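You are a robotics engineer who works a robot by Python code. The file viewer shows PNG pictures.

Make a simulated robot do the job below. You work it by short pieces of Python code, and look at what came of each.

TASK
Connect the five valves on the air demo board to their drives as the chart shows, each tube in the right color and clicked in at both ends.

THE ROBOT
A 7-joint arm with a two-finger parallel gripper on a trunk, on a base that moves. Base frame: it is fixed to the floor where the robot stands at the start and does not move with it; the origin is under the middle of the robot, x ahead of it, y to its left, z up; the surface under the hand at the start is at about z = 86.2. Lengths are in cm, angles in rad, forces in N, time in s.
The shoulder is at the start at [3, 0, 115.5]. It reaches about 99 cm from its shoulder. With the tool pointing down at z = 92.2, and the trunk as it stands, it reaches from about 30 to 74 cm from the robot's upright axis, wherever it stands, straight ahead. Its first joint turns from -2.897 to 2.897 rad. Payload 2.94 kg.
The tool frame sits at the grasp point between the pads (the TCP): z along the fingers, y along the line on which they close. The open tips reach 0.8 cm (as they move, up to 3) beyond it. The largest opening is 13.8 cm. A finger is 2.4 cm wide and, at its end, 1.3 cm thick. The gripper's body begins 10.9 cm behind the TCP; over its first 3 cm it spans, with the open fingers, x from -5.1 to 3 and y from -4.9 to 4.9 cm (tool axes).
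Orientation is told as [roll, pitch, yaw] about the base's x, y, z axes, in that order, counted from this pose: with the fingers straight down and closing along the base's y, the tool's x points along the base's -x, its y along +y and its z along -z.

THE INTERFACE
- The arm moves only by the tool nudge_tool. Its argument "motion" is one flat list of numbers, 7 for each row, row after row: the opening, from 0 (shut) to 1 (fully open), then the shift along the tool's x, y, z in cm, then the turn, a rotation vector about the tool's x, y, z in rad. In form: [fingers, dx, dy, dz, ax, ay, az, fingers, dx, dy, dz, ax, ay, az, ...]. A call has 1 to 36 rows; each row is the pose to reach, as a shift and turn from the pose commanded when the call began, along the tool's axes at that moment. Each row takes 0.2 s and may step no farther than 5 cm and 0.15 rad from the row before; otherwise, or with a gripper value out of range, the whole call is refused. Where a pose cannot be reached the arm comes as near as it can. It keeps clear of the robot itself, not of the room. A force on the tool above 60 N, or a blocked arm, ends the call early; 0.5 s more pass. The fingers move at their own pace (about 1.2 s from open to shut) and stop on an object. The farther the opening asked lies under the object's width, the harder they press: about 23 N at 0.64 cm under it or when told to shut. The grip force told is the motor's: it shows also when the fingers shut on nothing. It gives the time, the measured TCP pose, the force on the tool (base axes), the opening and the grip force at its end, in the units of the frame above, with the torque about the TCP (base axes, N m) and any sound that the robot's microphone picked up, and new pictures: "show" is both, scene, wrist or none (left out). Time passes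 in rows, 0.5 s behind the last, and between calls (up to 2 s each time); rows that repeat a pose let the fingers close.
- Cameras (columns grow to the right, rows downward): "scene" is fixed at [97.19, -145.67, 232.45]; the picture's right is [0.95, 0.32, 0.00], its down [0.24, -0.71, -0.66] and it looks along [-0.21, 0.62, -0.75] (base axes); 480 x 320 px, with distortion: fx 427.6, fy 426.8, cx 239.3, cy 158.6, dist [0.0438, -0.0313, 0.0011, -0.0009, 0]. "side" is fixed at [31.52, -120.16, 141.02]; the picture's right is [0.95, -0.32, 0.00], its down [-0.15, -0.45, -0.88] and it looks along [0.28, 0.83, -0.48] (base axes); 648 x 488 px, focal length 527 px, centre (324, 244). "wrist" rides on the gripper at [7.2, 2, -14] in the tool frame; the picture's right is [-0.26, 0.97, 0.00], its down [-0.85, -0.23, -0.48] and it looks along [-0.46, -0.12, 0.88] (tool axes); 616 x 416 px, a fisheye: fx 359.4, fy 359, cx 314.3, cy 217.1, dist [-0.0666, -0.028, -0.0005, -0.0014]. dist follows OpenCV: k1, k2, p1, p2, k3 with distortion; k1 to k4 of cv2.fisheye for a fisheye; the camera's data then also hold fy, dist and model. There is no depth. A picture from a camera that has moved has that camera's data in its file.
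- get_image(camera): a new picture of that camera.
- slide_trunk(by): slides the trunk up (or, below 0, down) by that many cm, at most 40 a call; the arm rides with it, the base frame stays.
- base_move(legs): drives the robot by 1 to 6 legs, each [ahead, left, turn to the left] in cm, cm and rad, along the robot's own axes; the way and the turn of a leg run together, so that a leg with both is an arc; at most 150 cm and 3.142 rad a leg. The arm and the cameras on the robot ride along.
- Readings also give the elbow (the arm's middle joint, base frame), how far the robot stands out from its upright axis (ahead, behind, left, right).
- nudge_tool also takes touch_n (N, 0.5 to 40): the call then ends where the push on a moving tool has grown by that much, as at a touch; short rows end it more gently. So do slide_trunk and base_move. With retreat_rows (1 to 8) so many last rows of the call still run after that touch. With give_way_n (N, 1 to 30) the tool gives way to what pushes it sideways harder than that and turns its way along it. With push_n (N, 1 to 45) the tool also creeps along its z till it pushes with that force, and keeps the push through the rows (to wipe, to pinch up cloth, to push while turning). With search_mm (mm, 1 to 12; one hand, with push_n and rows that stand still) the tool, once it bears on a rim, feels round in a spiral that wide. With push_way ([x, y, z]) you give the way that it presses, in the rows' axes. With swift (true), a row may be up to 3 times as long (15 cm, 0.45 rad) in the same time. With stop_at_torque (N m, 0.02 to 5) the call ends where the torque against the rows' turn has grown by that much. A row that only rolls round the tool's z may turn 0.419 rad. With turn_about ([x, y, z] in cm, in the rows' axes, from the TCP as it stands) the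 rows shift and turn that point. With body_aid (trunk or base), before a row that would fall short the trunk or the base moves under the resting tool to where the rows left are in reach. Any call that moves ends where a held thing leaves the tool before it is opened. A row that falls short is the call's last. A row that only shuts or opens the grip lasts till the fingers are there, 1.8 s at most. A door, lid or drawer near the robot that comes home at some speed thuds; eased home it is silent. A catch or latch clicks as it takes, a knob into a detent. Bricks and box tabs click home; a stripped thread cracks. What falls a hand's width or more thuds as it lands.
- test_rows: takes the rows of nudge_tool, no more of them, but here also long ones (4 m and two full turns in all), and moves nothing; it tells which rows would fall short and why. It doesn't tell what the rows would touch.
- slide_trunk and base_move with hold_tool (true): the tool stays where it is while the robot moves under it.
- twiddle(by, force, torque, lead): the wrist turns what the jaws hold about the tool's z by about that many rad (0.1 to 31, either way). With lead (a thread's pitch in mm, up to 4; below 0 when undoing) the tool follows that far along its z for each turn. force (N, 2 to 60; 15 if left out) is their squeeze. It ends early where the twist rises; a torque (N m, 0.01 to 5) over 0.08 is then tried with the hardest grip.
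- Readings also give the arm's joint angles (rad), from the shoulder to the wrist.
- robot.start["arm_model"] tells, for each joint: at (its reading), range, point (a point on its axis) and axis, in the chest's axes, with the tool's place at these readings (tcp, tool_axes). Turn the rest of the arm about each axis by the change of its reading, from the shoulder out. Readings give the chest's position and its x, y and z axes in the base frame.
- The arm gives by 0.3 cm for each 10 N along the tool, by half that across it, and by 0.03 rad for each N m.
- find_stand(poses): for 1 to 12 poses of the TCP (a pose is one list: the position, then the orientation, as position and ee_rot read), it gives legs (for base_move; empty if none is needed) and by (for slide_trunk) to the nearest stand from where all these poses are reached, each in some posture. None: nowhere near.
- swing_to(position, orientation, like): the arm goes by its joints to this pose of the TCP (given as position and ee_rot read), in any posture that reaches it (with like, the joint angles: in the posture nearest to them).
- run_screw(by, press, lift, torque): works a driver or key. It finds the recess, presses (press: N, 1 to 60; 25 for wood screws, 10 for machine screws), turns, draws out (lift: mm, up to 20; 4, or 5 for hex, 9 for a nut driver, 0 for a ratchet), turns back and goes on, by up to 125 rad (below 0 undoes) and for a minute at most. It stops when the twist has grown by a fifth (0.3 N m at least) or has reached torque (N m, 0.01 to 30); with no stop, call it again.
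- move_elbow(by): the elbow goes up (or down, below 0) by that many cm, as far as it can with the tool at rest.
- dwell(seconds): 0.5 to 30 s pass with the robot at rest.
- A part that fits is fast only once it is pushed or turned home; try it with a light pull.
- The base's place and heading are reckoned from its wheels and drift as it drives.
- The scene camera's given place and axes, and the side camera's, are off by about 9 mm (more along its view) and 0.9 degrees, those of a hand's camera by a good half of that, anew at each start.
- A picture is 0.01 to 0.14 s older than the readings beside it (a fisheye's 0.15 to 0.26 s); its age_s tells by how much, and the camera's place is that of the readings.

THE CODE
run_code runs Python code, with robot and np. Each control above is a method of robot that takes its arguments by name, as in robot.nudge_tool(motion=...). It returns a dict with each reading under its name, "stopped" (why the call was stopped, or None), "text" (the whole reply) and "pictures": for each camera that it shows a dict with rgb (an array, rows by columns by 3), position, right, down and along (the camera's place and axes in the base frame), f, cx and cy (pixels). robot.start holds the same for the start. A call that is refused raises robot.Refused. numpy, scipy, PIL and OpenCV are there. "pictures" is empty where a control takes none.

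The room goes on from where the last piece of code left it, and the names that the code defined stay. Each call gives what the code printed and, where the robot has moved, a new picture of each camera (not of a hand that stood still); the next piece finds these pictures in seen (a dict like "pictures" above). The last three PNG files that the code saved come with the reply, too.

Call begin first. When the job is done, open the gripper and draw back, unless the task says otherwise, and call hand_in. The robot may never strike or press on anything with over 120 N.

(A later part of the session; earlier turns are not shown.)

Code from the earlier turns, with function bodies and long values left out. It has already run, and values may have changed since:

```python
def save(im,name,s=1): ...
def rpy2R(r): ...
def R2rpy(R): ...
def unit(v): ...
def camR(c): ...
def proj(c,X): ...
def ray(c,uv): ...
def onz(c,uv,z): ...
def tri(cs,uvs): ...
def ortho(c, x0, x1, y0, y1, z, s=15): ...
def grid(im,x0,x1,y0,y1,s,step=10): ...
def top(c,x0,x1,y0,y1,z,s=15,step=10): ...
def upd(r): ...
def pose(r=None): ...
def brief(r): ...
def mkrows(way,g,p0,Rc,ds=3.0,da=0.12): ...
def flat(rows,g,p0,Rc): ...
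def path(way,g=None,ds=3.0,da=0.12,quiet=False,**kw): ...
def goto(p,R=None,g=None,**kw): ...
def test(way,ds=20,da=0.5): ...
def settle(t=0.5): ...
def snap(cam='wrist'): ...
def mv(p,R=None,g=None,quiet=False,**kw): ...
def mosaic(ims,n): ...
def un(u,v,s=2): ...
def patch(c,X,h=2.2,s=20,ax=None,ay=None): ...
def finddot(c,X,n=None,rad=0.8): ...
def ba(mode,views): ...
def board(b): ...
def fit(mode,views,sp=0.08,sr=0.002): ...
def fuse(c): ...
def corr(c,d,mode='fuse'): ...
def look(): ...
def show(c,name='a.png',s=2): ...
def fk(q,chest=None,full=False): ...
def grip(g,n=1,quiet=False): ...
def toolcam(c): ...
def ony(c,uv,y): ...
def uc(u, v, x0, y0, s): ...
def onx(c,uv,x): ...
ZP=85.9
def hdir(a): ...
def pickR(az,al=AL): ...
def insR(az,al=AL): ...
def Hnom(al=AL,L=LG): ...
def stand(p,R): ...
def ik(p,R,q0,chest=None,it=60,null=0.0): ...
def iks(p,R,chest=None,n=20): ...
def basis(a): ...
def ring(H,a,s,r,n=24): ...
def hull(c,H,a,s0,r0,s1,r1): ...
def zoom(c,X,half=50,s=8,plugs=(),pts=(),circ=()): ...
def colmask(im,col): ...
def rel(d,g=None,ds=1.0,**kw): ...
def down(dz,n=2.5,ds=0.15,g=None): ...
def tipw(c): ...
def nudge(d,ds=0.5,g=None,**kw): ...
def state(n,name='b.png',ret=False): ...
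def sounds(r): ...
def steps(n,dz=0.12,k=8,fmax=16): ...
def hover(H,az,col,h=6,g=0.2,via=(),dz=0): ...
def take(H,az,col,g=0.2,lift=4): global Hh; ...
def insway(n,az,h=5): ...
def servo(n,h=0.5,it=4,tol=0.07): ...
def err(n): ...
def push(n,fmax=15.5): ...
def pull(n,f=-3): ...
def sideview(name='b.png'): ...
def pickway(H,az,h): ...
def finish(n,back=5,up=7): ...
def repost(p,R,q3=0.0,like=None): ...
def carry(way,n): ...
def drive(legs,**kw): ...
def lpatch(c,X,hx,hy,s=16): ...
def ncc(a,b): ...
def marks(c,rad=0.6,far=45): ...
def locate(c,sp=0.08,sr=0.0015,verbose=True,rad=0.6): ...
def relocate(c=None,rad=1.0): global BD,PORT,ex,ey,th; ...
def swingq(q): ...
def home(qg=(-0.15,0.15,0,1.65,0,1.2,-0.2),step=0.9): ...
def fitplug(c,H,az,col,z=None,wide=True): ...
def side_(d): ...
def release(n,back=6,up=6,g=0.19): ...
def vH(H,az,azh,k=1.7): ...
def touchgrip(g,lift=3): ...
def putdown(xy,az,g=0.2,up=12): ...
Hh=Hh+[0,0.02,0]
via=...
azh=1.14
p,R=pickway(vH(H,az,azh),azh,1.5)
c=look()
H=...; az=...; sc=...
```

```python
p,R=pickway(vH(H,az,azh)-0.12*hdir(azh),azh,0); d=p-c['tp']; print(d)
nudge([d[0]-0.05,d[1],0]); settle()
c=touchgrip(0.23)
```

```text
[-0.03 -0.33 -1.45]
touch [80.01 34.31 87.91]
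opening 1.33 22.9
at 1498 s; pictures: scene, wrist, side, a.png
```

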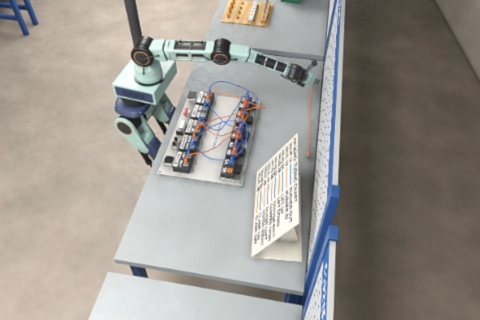

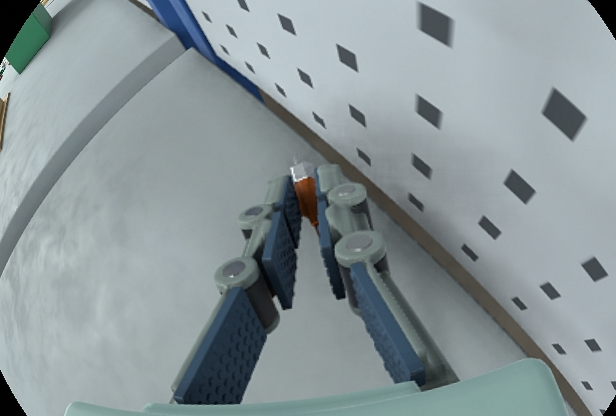

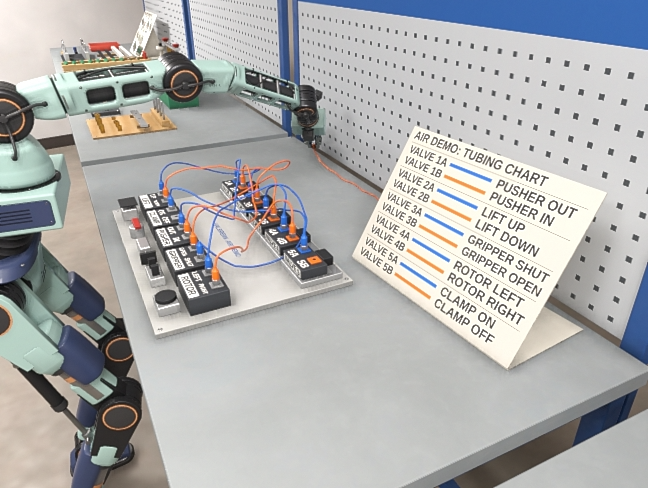

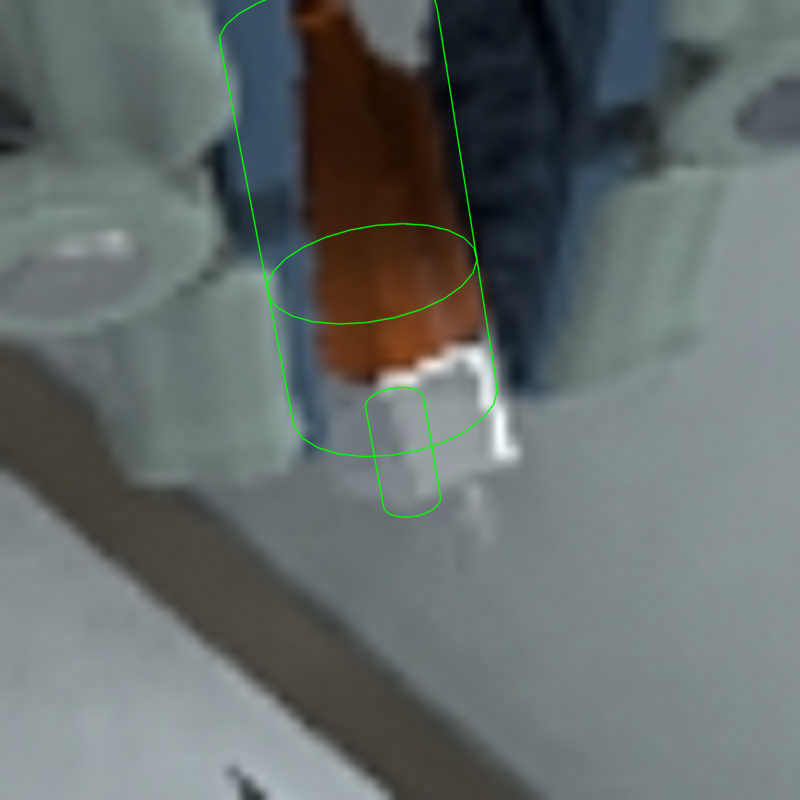

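```python
way=[(np.array([74,36,90.5]),pickR(1.35)),(np.array([65,39,90.5]),pickR(1.75)),(np.array([55,41,90.5]),pickR(2.1))]
print(test(way))
r=path(way,ds=1.5,da=0.08,touch_n=5); settle()
if not r['stopped']:
    putdown([54,41.5],2.1,up=6); c=look()
    H=pose()[0]+pickR(2.1)@Hnom()+0.5*hdir(2.1); H[2]=ZP
    H,az,sc=fitplug(c,H,2.2,'o'); print(H,az,sc)
    save(zoom(c,H-1.4*hdir(az),plugs=[(H,hdir(az))]),'a.png',0.7)
```

```text
every row is in reach
t 1508.9 p [54.89, 41.18, 90.5] rot [-0.006, 0.87, -1.05] F [0.8, 0.6, -0.1] T [-0.02, -0.02, 0.0] open 1.33 ff 22.7 q [-0.2   1.24  0.35  0.93  0.56  1.23  1.15] stop None
    ["joints allow a turn about the tool's z of: [1.92, -4.538]"]
touch [54.11 41.4  87.89]
[52.11 44.7  85.9 ] 2.207738030176935 598.8360812719984
at 1517 s; pictures: scene, wrist, side, a.png
```

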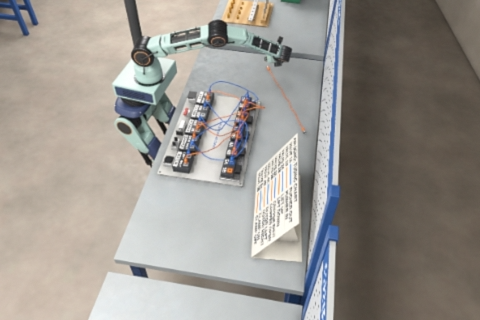

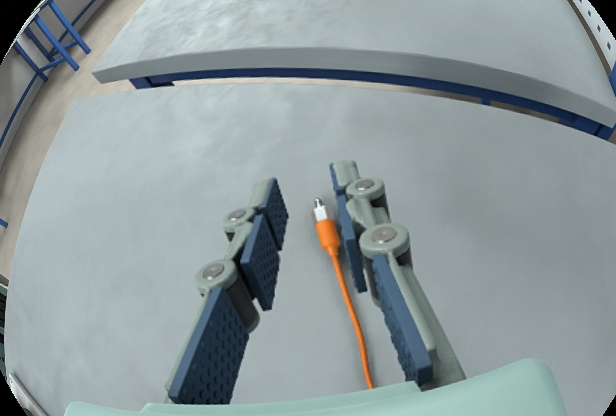

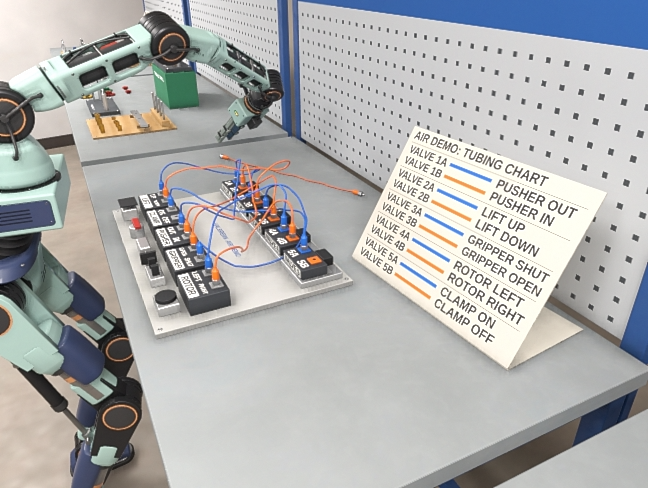

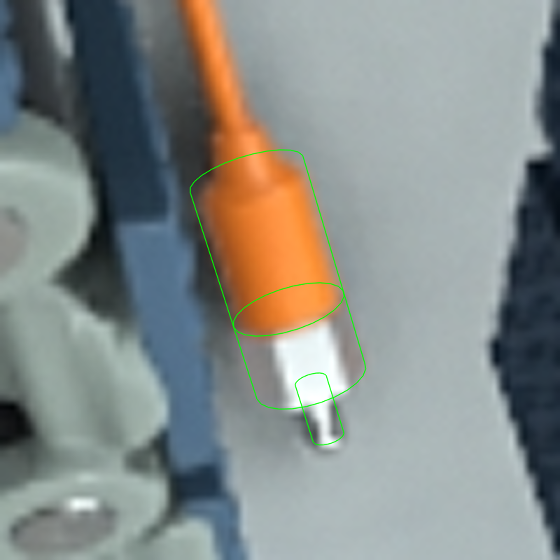

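```python
c=take(H,az,'o')
way=[(np.array([52,40,108.]),pickR(2.1,0.9)),(np.array([49,37,125.]),pickR(1.9,1.0)),(np.array([46,35,142.]),pickR(1.7,1.15)),(np.array([44,33,160.]),pickR(1.6,1.25))]
print(test(way))
```

```text
near fit [52.23 44.61 85.9 ] 2.204 856
down: z-nom 0.07 touch Ht [0.54 0.19 3.68] along err 0.07 daz -0.00 981
opening 1.28 22.6
every row is in reach
at 1526 s; pictures: scene, wrist, side, a.png
```

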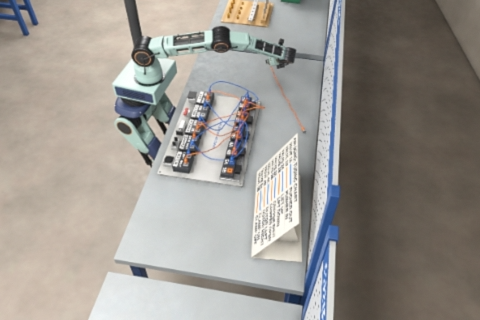

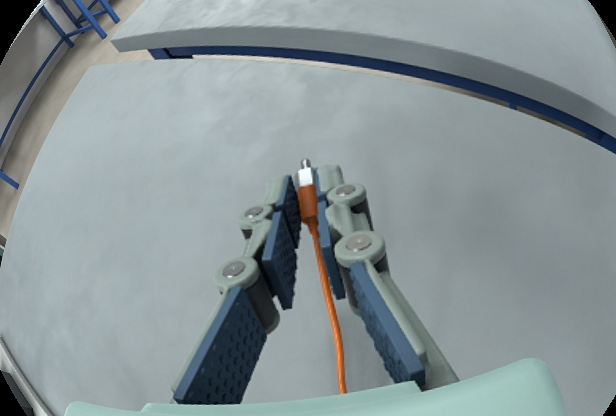

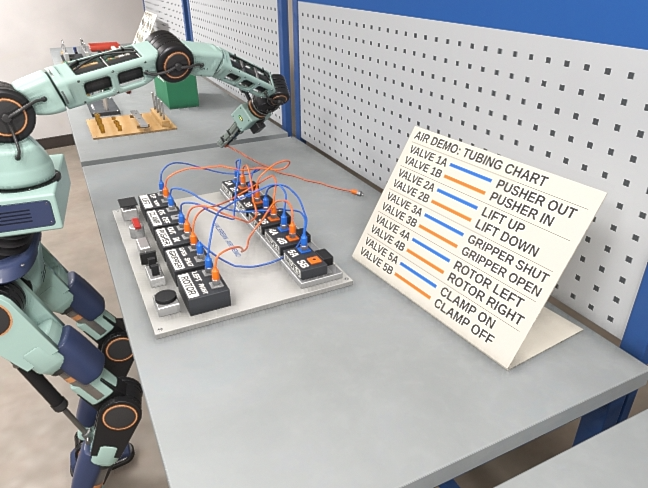

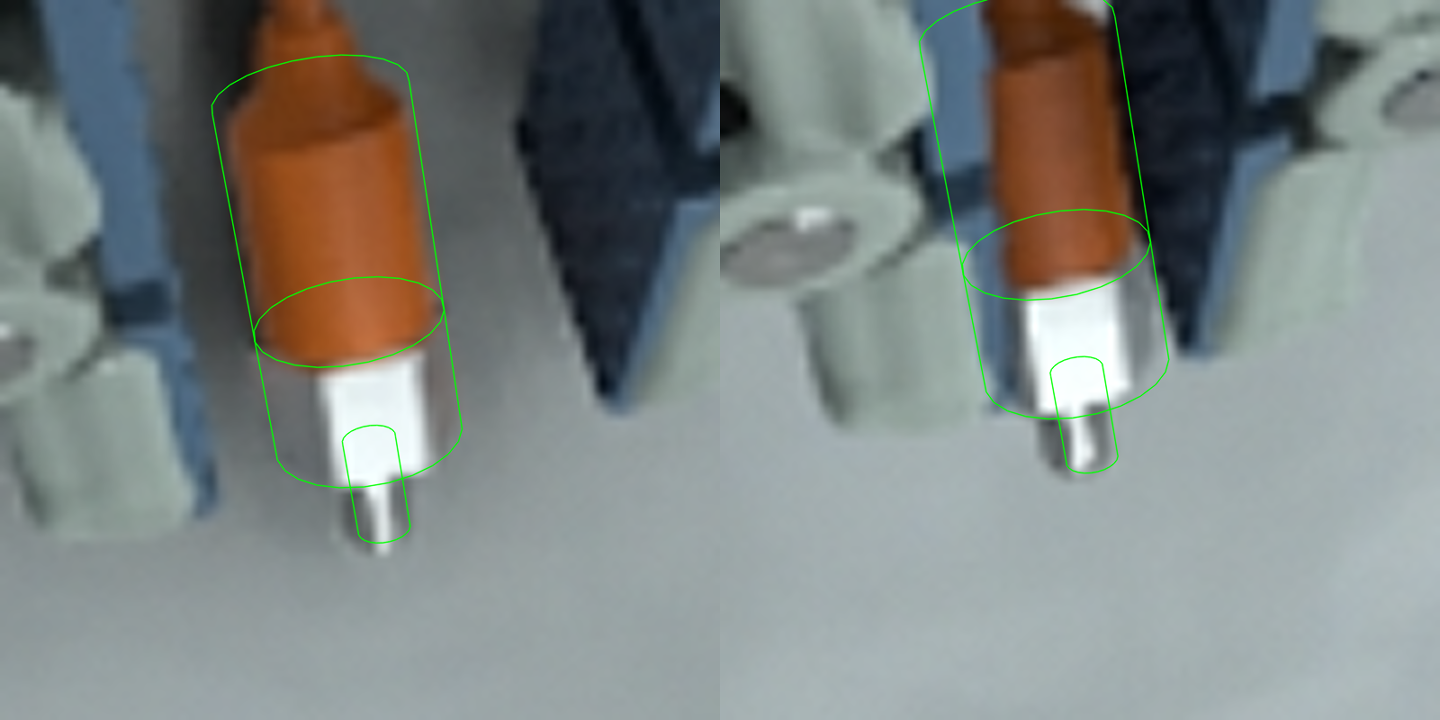

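```python
Hh=Hh+[0,0.07,0]
way=[(np.array([53,42,108.]),pickR(2.1,0.9)),(np.array([52,42,120.]),pickR(2.0,1.0)),(np.array([51,42,131.]),pickR(1.9,1.1))]
print(test(way)); r=path(way,ds=1.5,da=0.08,touch_n=4); settle()
```

```text
every row is in reach
t 1541.8 p [51.18, 42.05, 130.85] rot [0.002, 1.102, -1.242] F [0.0, -0.1, -0.1] T [0.01, 0.02, 0.01] open 1.28 ff 22.9 q [-0.08  0.65  0.47  1.03  0.83  1.41  1.6 ] stop None
    ["joints allow a turn about the tool's z of: [1.396, -5.236]"]
at 1542 s; pictures: scene, wrist, side
```

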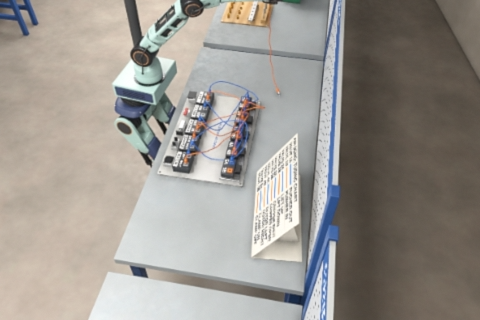

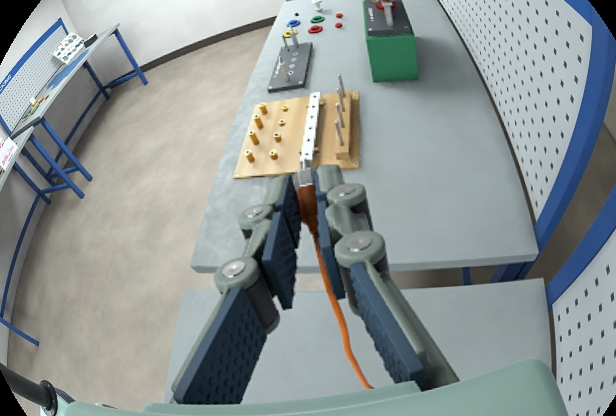

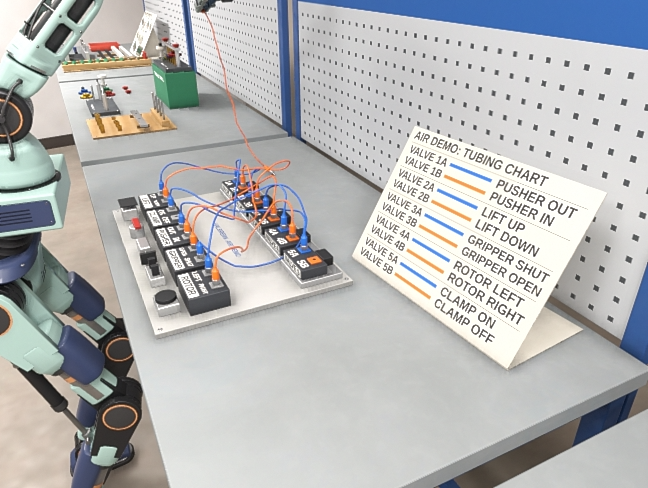

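```python
way=[(np.array([51,40,140.]),pickR(1.8,1.15)),(np.array([46,34,161.]),pickR(1.6,1.25))]
print(test(way)); r=path(way,ds=1.0,da=0.08,touch_n=4); robot.dwell(seconds=3); settle()
```

```text
every row is in reach
t 1555.4 p [45.92, 34.06, 160.96] rot [-0.001, 1.248, -1.545] F [0.2, -0.4, -0.7] T [0.01, -0.03, -0.03] open 1.28 ff 22.8 q [-0.    0.43  0.44  0.53  0.94  1.57  2.25] stop None
    ["joints allow a turn about the tool's z of: [0.698, -5.236]"]
at 1559 s; pictures: scene, wrist, side
```

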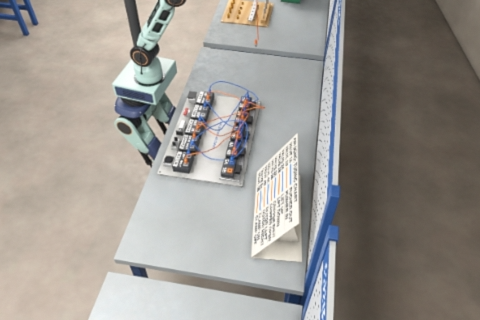

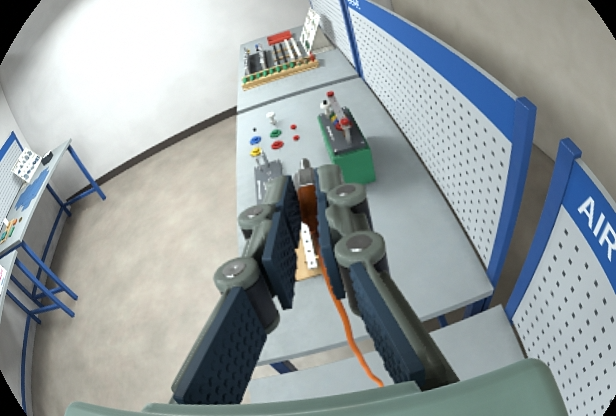

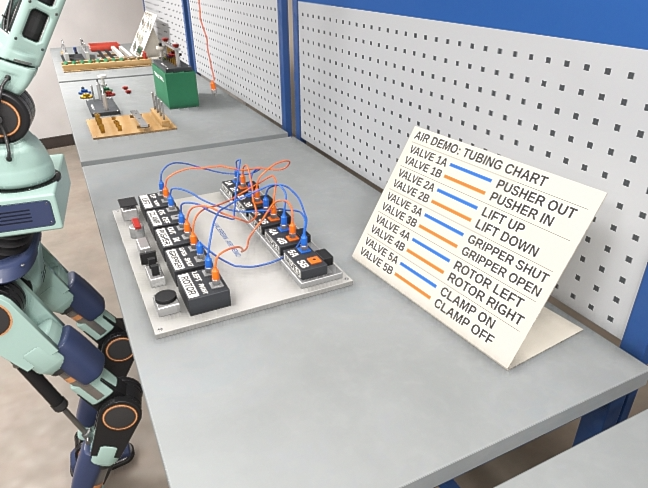

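```python
def ray(c,u,v):
    d=np.array(c['along'])+np.array(c['right'])*(u-c['cx'])/c['f']+np.array(c['down'])*(v-c['cy'])/c['f']; return np.array(c['position']),d/np.linalg.norm(d)
def tri(rs):
    A=sum(np.eye(3)-np.outer(d,d) for o,d in rs); b=sum((np.eye(3)-np.outer(d,d))@o for o,d in rs); return np.linalg.solve(A,b)
print(tri([ray(seen['side'],214,95),ray(seen['scene'],256,48)]))
way=[(np.array([42,10,161.]),pickR(1.8,1.25)),(np.array([44,-5,161.]),pickR(2.0,1.2))]
print(test(way))
way=[(np.array([46,10,161.]),pickR(1.4,1.25))]
print(test(way))
```

```text
[ 48.91  25.57 109.6 ]
would fall short: row 2, 3 (row 2: joint 6 at its end (1 is at the shoulder); short by 3.7 cm and 0.035 rad; no clear posture reaches the last pose from here; it does with the base 30.0 cm ahead and 0.0 to the left; with body_aid the robot looks for a place from which the rows are in reach)
every row is in reach
at 1561 s; pictures: scene, wrist, side
```

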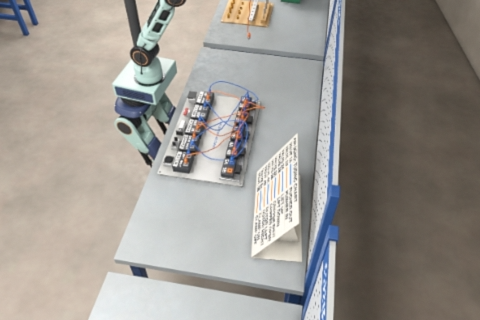

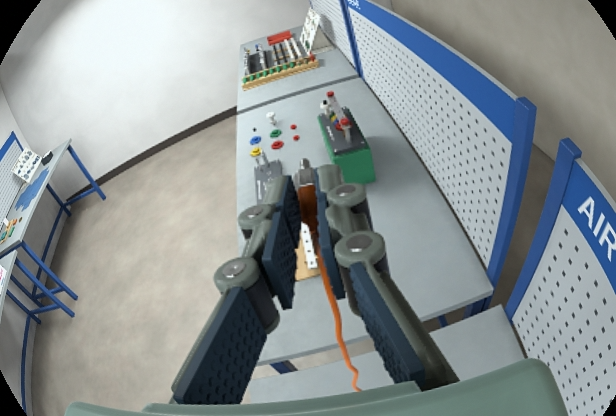

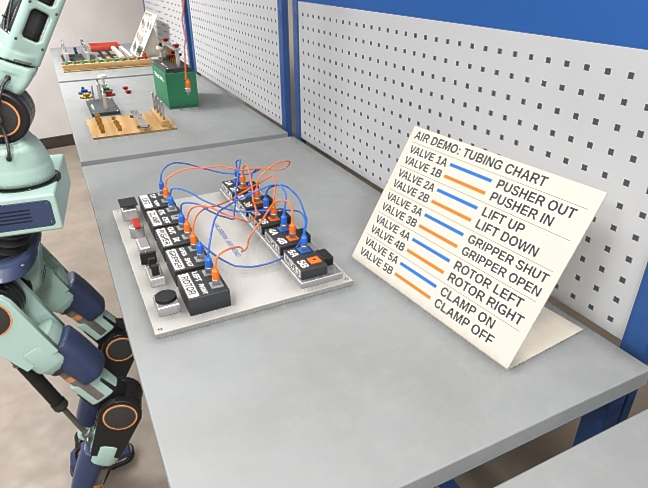

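```python
robot.dwell(seconds=12); settle()
r=path([(np.array([46,10,161.5]),pickR(1.4,1.25))],ds=1.0,da=0.08,touch_n=4); settle()
if not r['stopped']:
    drive([[-3,-68,0]],touch_n=6); robot.dwell(seconds=5); settle()
```

```text
t 1585.8 p [45.94, 9.89, 161.5] rot [0.008, 1.252, -1.726] F [0.2, -0.1, -0.9] T [-0.04, 0.01, -0.03] open 1.28 ff 23.1 q [0.6  0.3  0.36 0.72 1.25 1.86 2.09] stop None
    ["joints allow a turn about the tool's z of: [0.873, -5.061]"]
t 1601.5 p [43.85, -61.53, 161.38] rot [0.01, 1.252, -1.732] F [-0.3, -0.3, -0.5] T [-0.03, 0.02, -0.03] open 1.28 ff 22.7 q [0.6  0.3  0.36 0.72 1.25 1.86 2.09] stop None
    ['mean force: [0.1, 0.4, -0.56]']
[-1.57, -71.25, 0.005] [48.5, 28.3, 28.3, 28.3]
at 1607 s; pictures: scene, wrist, side
```

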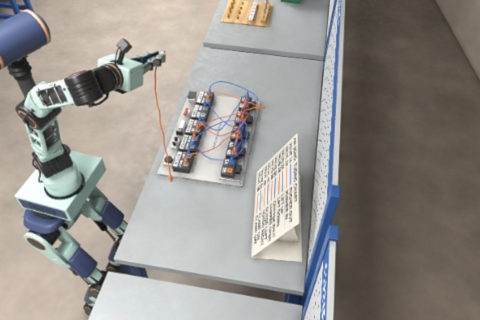

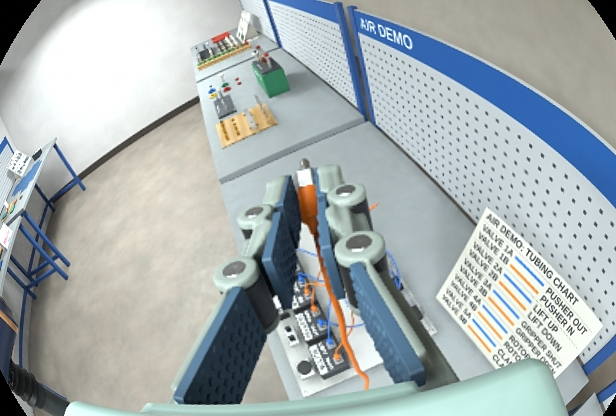

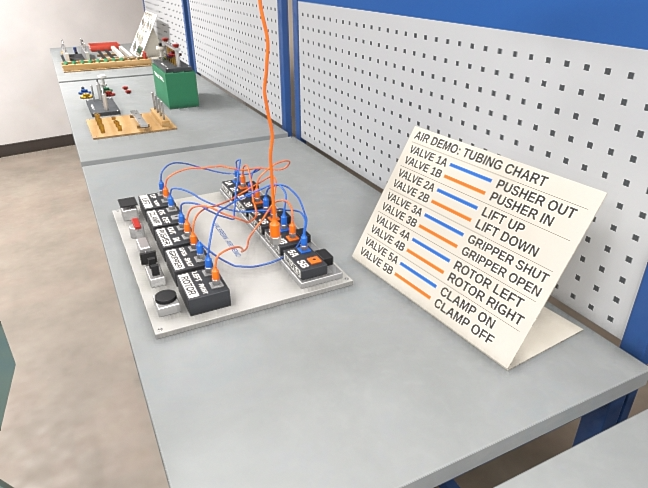

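```python
way=[(np.array([50,-61,145.]),pickR(1.5,1.15)),(np.array([52,-59,136.]),pickR(1.6,1.05)),(np.array([53,-53,128.]),pickR(1.8,0.8)),(np.array([53,-47,119.]),pickR(2.3,0.35))]
print(test(way)); r=path(way,ds=1.0,da=0.08,touch_n=4); settle()
```

```text
every row is in reach
t 1627.2 p [52.97, -47.2, 118.9] rot [-0.009, 0.345, -0.842] F [-0.5, -0.1, -0.2] T [-0.02, 0.01, 0.02] open 1.28 ff 22.2 q [-0.16  0.7   0.28  0.86  0.14  1.72  1.25] stop None
    ["joints allow a turn about the tool's z of: [1.92, -4.538]"]
at 1628 s; pictures: scene, wrist, side
```

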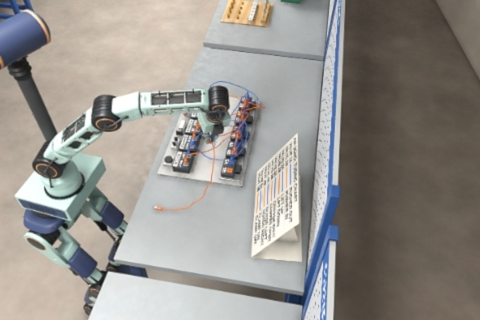

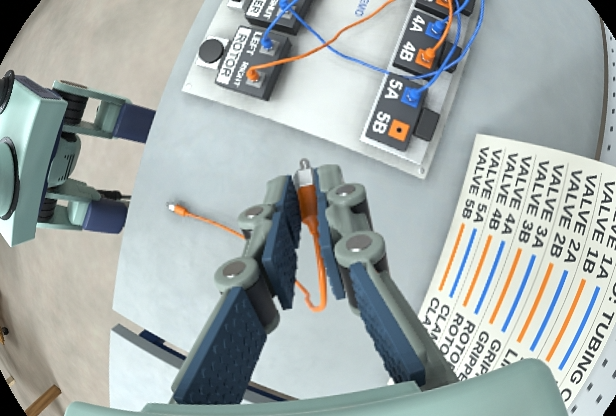

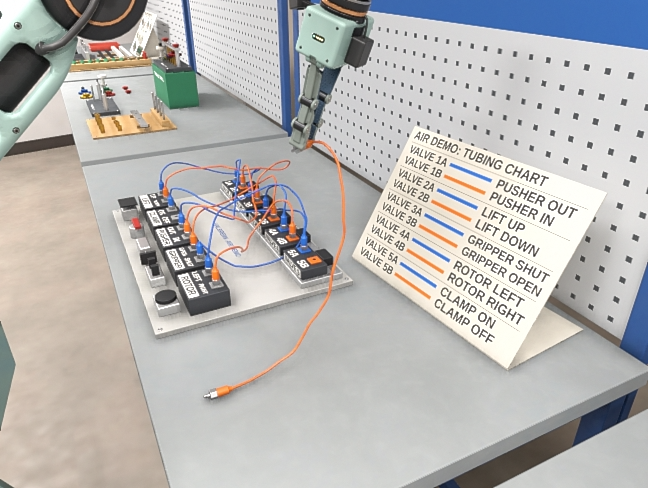

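```python
c=relocate(rad=1.8); a=0.6; pt,R=insway('5B',a,0)
way=[(np.array([55,-43,116.]),rpy2R([0,-0.1,-0.2])),(pt+[0,-1,15],R)]
print(test(way+[(pt+[0,0,4],R),(pt+[0,0,-1],R)]))
r=path(way,ds=1.5,da=0.1,touch_n=4); settle(); c=relocate(); sideview()
```

```text
relocate 6 shift [0.466, -0.994, -0.003, -0.009] res 0.1 board [54.373, -14.261, 90.234, 0.123]
every row is in reach
t 1633.6 p [55.63, -39.84, 108.62] rot [0.008, -0.697, 0.596] F [-0.5, -0.6, -0.6] T [0.01, -0.02, 0.02] open 1.28 ff 23.3 q [-0.11  0.37  0.46  1.87 -0.36  0.25  0.21] stop None
    ["joints allow a turn about the tool's z of: [4.014, -3.84]"]
relocate 4 shift [0.043, 0.041, -0.0, 0.068] res 0.1 board [54.416, -14.22, 90.234, 0.123]
at 1634 s; pictures: scene, wrist, side, b.png
```

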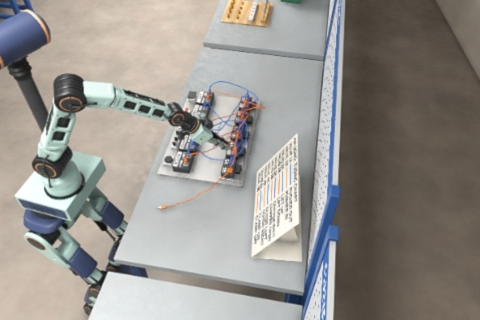

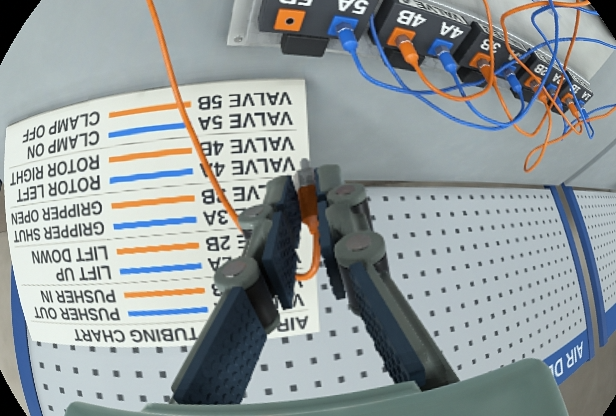

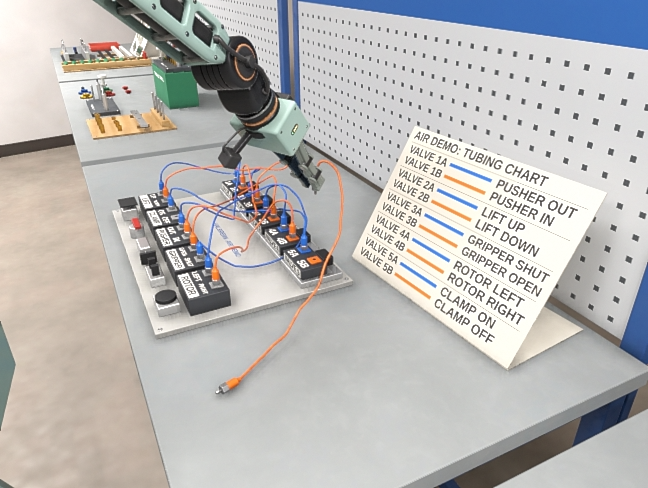

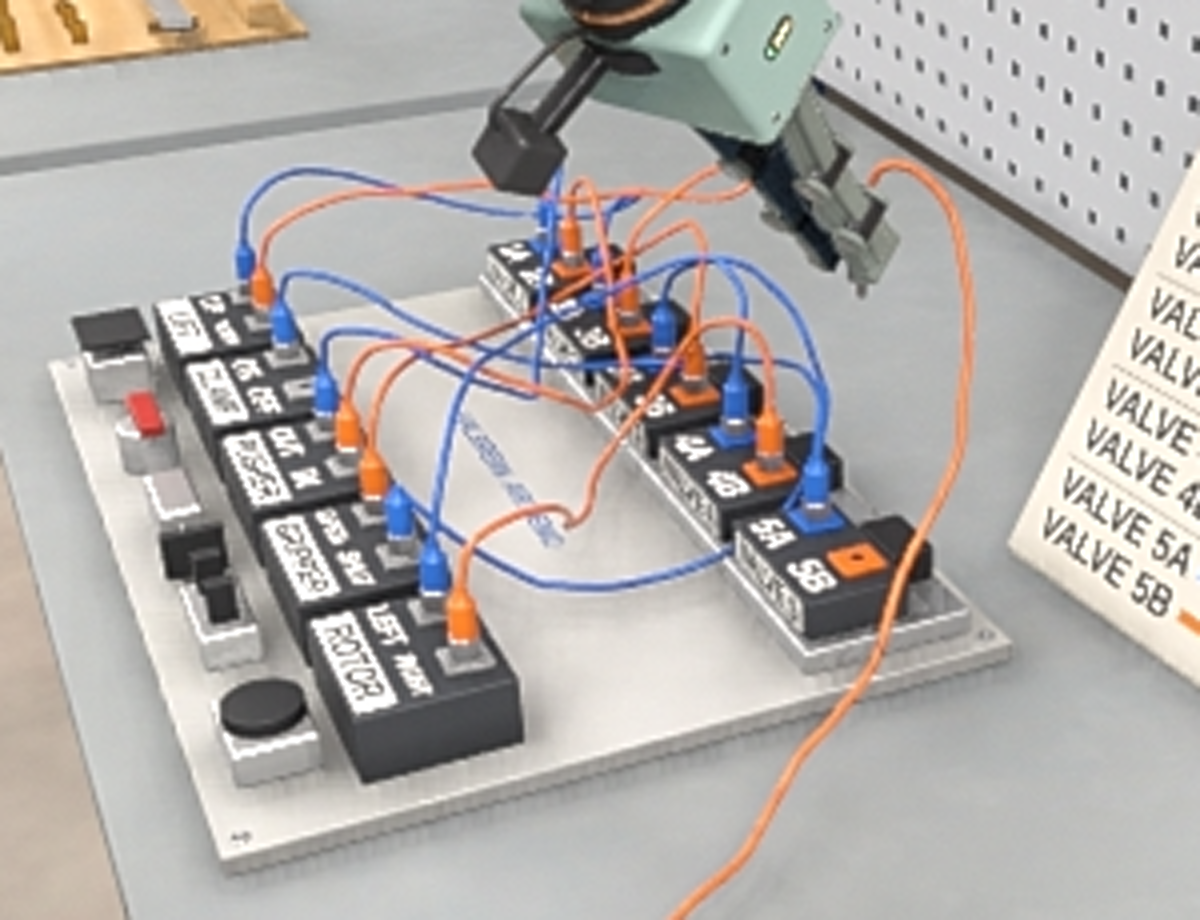

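```python
pt,R=insway('5B',a,0); carry([(pt+[0,0,4],R)],'5B')
```

```text
t 1639.0 p [55.67, -38.89, 97.34] rot [-0.003, -0.7, 0.6] F [0.1, 0.0, 0.3] T [-0.01, 0.03, 0.03] open 1.28 ff 22.9 q [-0.45  0.55  0.07  1.94 -0.42 -0.05  0.33] stop None
    ["joints allow a turn about the tool's z of: [4.712, -4.538]"]
locate ['t4A', 't4B', 't5A', '5B', 't5B'] res [0.  0.  0.3 0.1 0.1] shift [ 0.1   0.02 -0.02]
err [-0.1   0.02 -2.49]
err [0.07 0.1  0.06]
err [ 0.   -0.05 -0.04]
tilt [ 0. -0. -1.]
tip-port (ahead,left,up) [0.   0.05 0.54]
at 1643 s; pictures: scene, wrist, side, a.png, b.png
```

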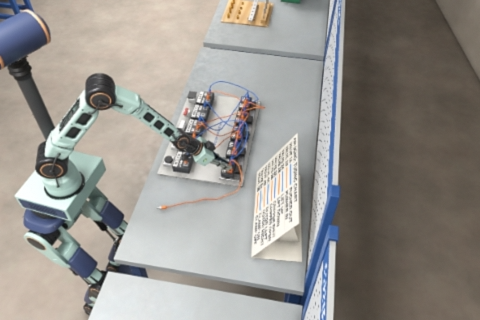

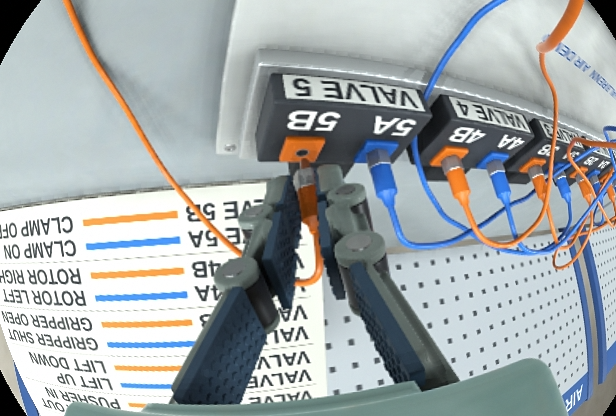

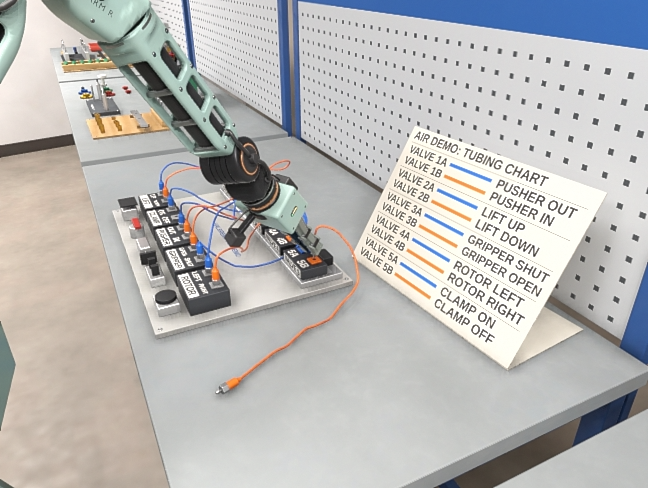

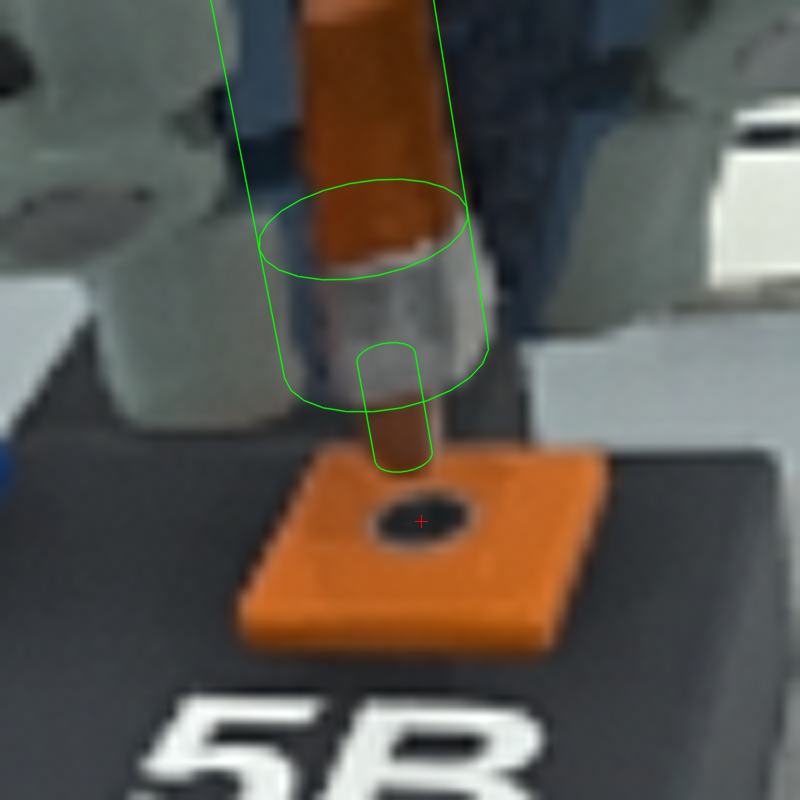

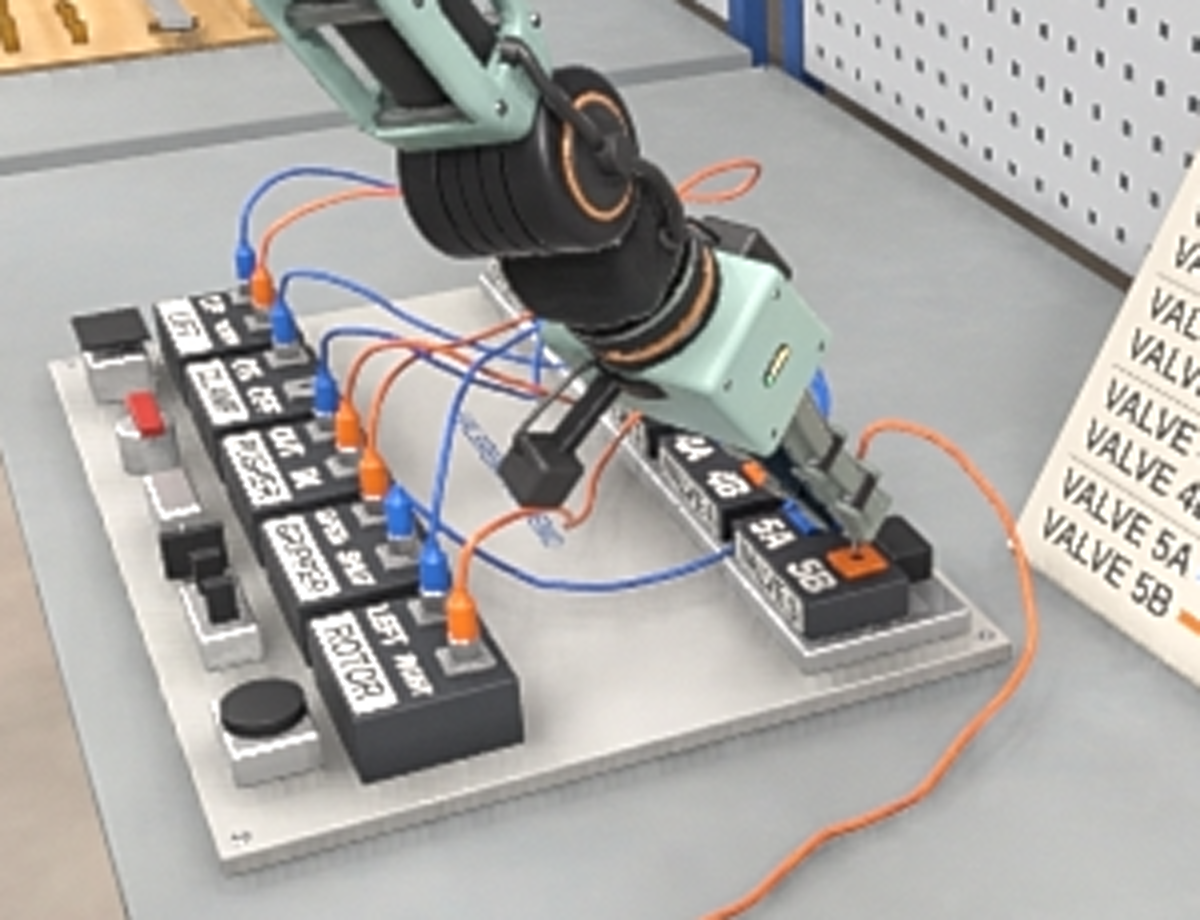

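```python
Hh=Hh-[0,0.04,0]; finish('5B',back=5,up=14)
```

```text
touch [ 0.11 -0.04 -0.15] [0.91, -0.36, -0.31] []
[ 0.11 -0.04 -0.14] F [-0.65  0.06  3.46] 1.28 []
[ 0.1  -0.04 -0.16] F [-0.69 -0.61  4.84] 1.28 []
[ 0.09 -0.03 -0.26] F [ 0.07 -1.1   6.33] 1.28 []
[ 0.09 -0.04 -0.28] F [ 0.04 -0.47  7.62] 1.28 []
[ 0.1  -0.04 -0.34] F [-0.41 -0.39  9.19] 1.28 []
[ 0.11 -0.03 -0.4 ] F [-0.46  0.42 11.1 ] 1.28 []
[ 0.1  -0.03 -0.4 ] F [ 0.08  0.98 10.96] 1.28 []
[ 0.1  -0.04 -0.71] F [-0.09  0.75  9.49] 1.28 ['heard: snap']
[ 0.09 -0.04 -0.78] F [-2.38  0.61 11.89] 1.28 []
tip-port (ahead,left,up) [ 0.1   0.   -0.78]
pull 4 [ 0.01 -0.06 -0.78] F [ 1.47  2.9  -4.34] 1.28 []
t 1668.3 p [52.84, -40.81, 111.3] rot [-0.005, -0.697, 0.602] F [0.7, -0.4, 0.0] T [-0.01, -0.02, 0.0] open 2.68 ff 0.0 q [-0.06  0.26  0.51  1.94 -0.27  0.29  0.15] stop None
    ["joints allow a turn about the tool's z of: [4.014, -3.84]"]
5B DONE
at 1668 s; pictures: scene, wrist, side, a.png
```

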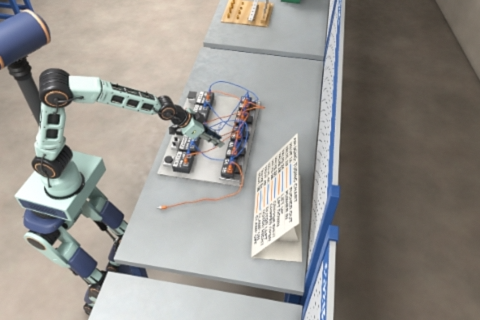

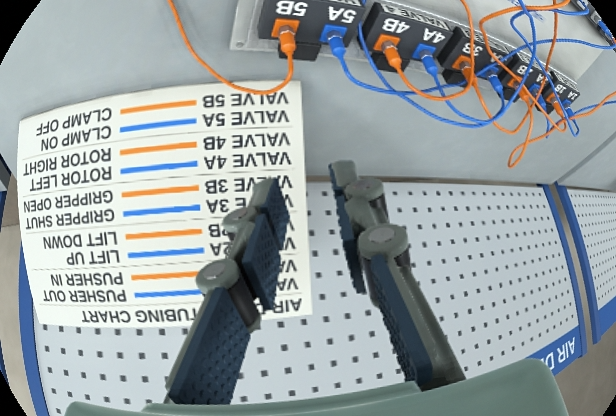

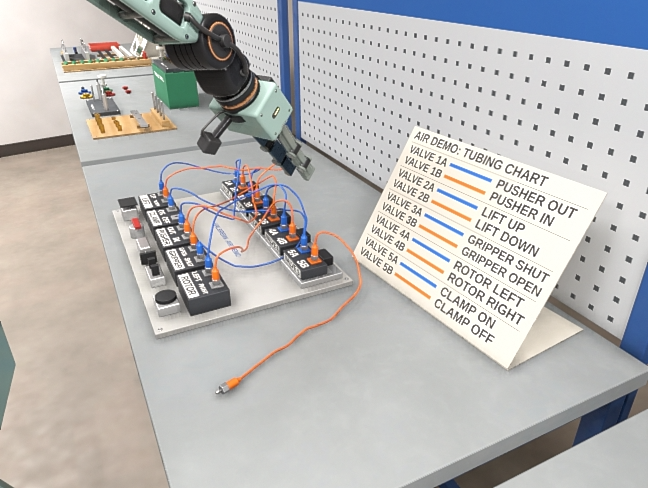

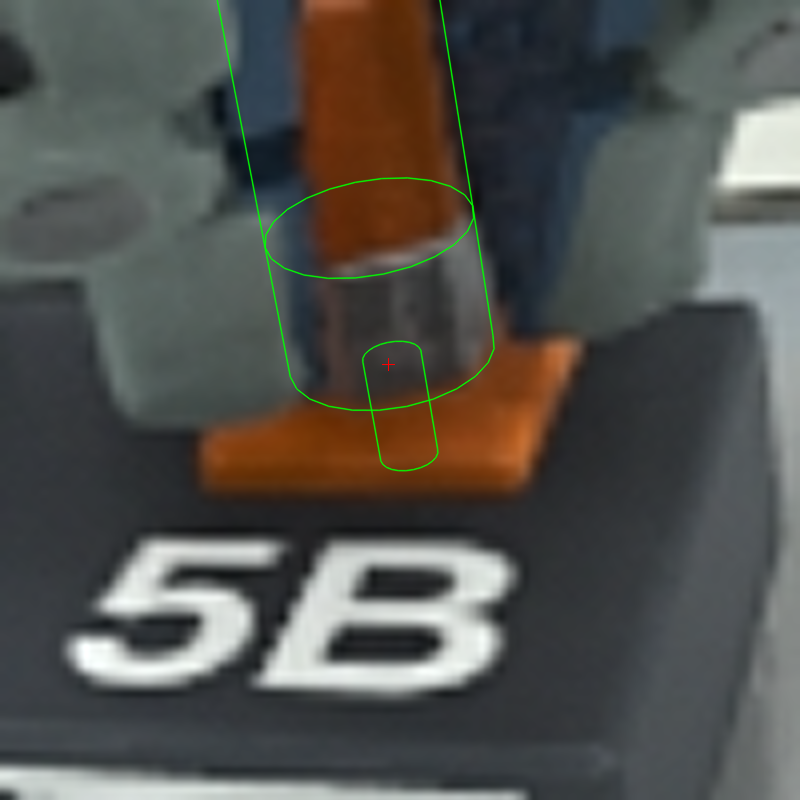

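```python
way=[(np.array([48,-50,114.]),rpy2R([0,-0.2,0.55])),(np.array([42,-57,106.]),pickR(-2.6,0.25))]
print(test(way)); path(way,g=0.2); settle(); c=look()
save(top(c,20,60,-78,-38,ZP,19,5),'a.png')
```

```text
every row is in reach
t 1670.9 p [41.91, -56.86, 106.25] rot [-0.001, 0.244, 0.543] F [-1.3, -0.2, 0.7] T [-0.03, -0.02, 0.0] open 2.71 ff 0.0 q [ 0.04  0.45  0.52  1.67 -0.24  1.33  0.02] stop None
    ["joints allow a turn about the tool's z of: [3.142, -3.665]"]
at 1671 s; pictures: scene, wrist, side, a.png
```

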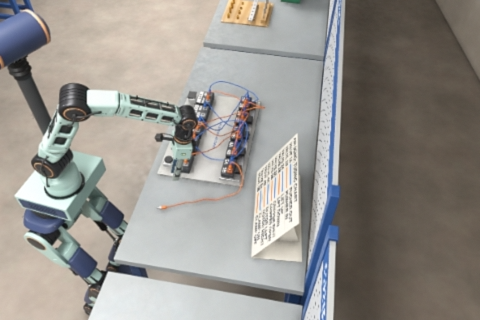

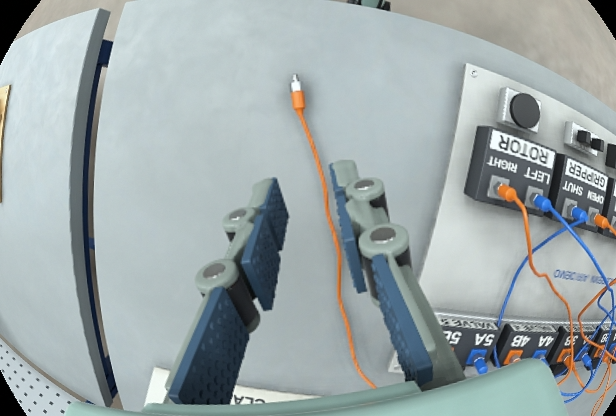

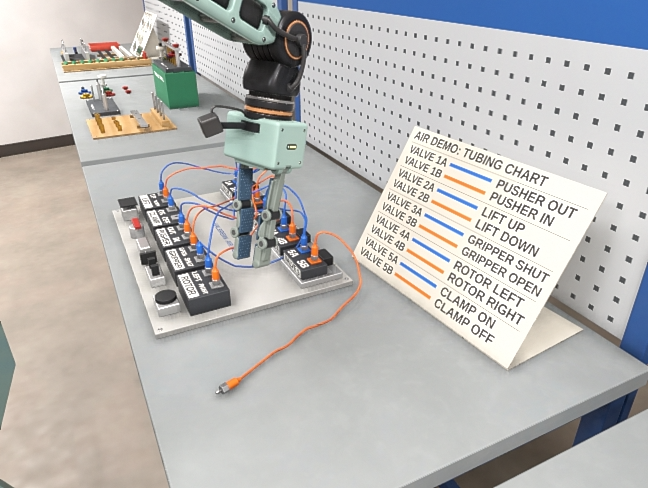

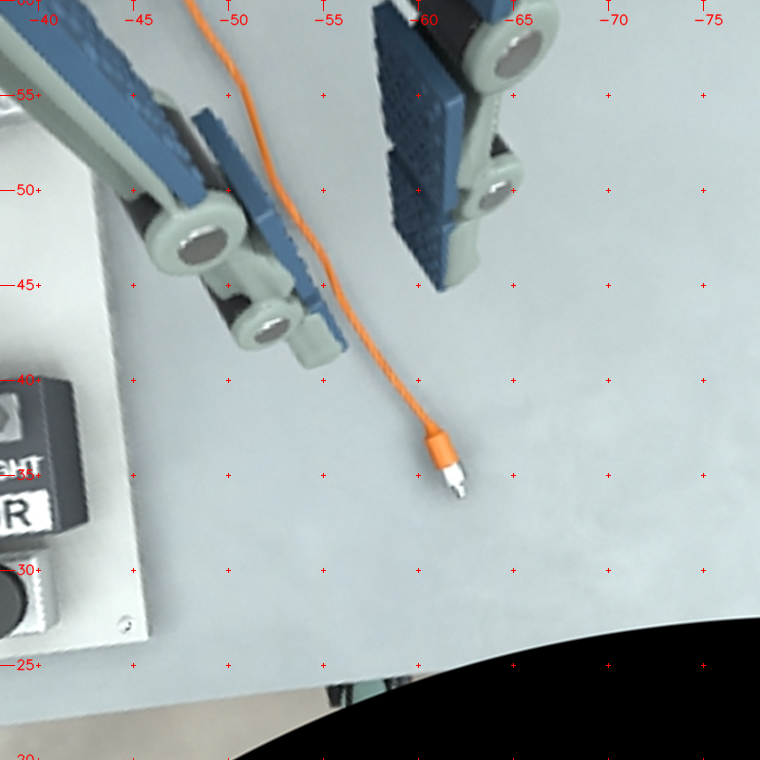

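```python
H=np.array([34.5,-62.0,ZP]); az=-2.73
print(test([pickway(H,az,6),pickway(H,az,0)]))
H,az,im=hover(H,az,'o'); save(im,'b.png',0.6); c=take(H,az,'o')
```

```text
every row is in reach
hover fit [ 34.63 -62.    85.9 ] -2.705 580
near fit [ 34.7  -61.95  85.9 ] -2.705 842
down: z-nom -0.00 touch Ht [ 0.55 -0.01  3.57] along err -0.00 daz -0.01 965
opening 1.25 23.0
at 1682 s; pictures: scene, wrist, side, b.png, a.png
```

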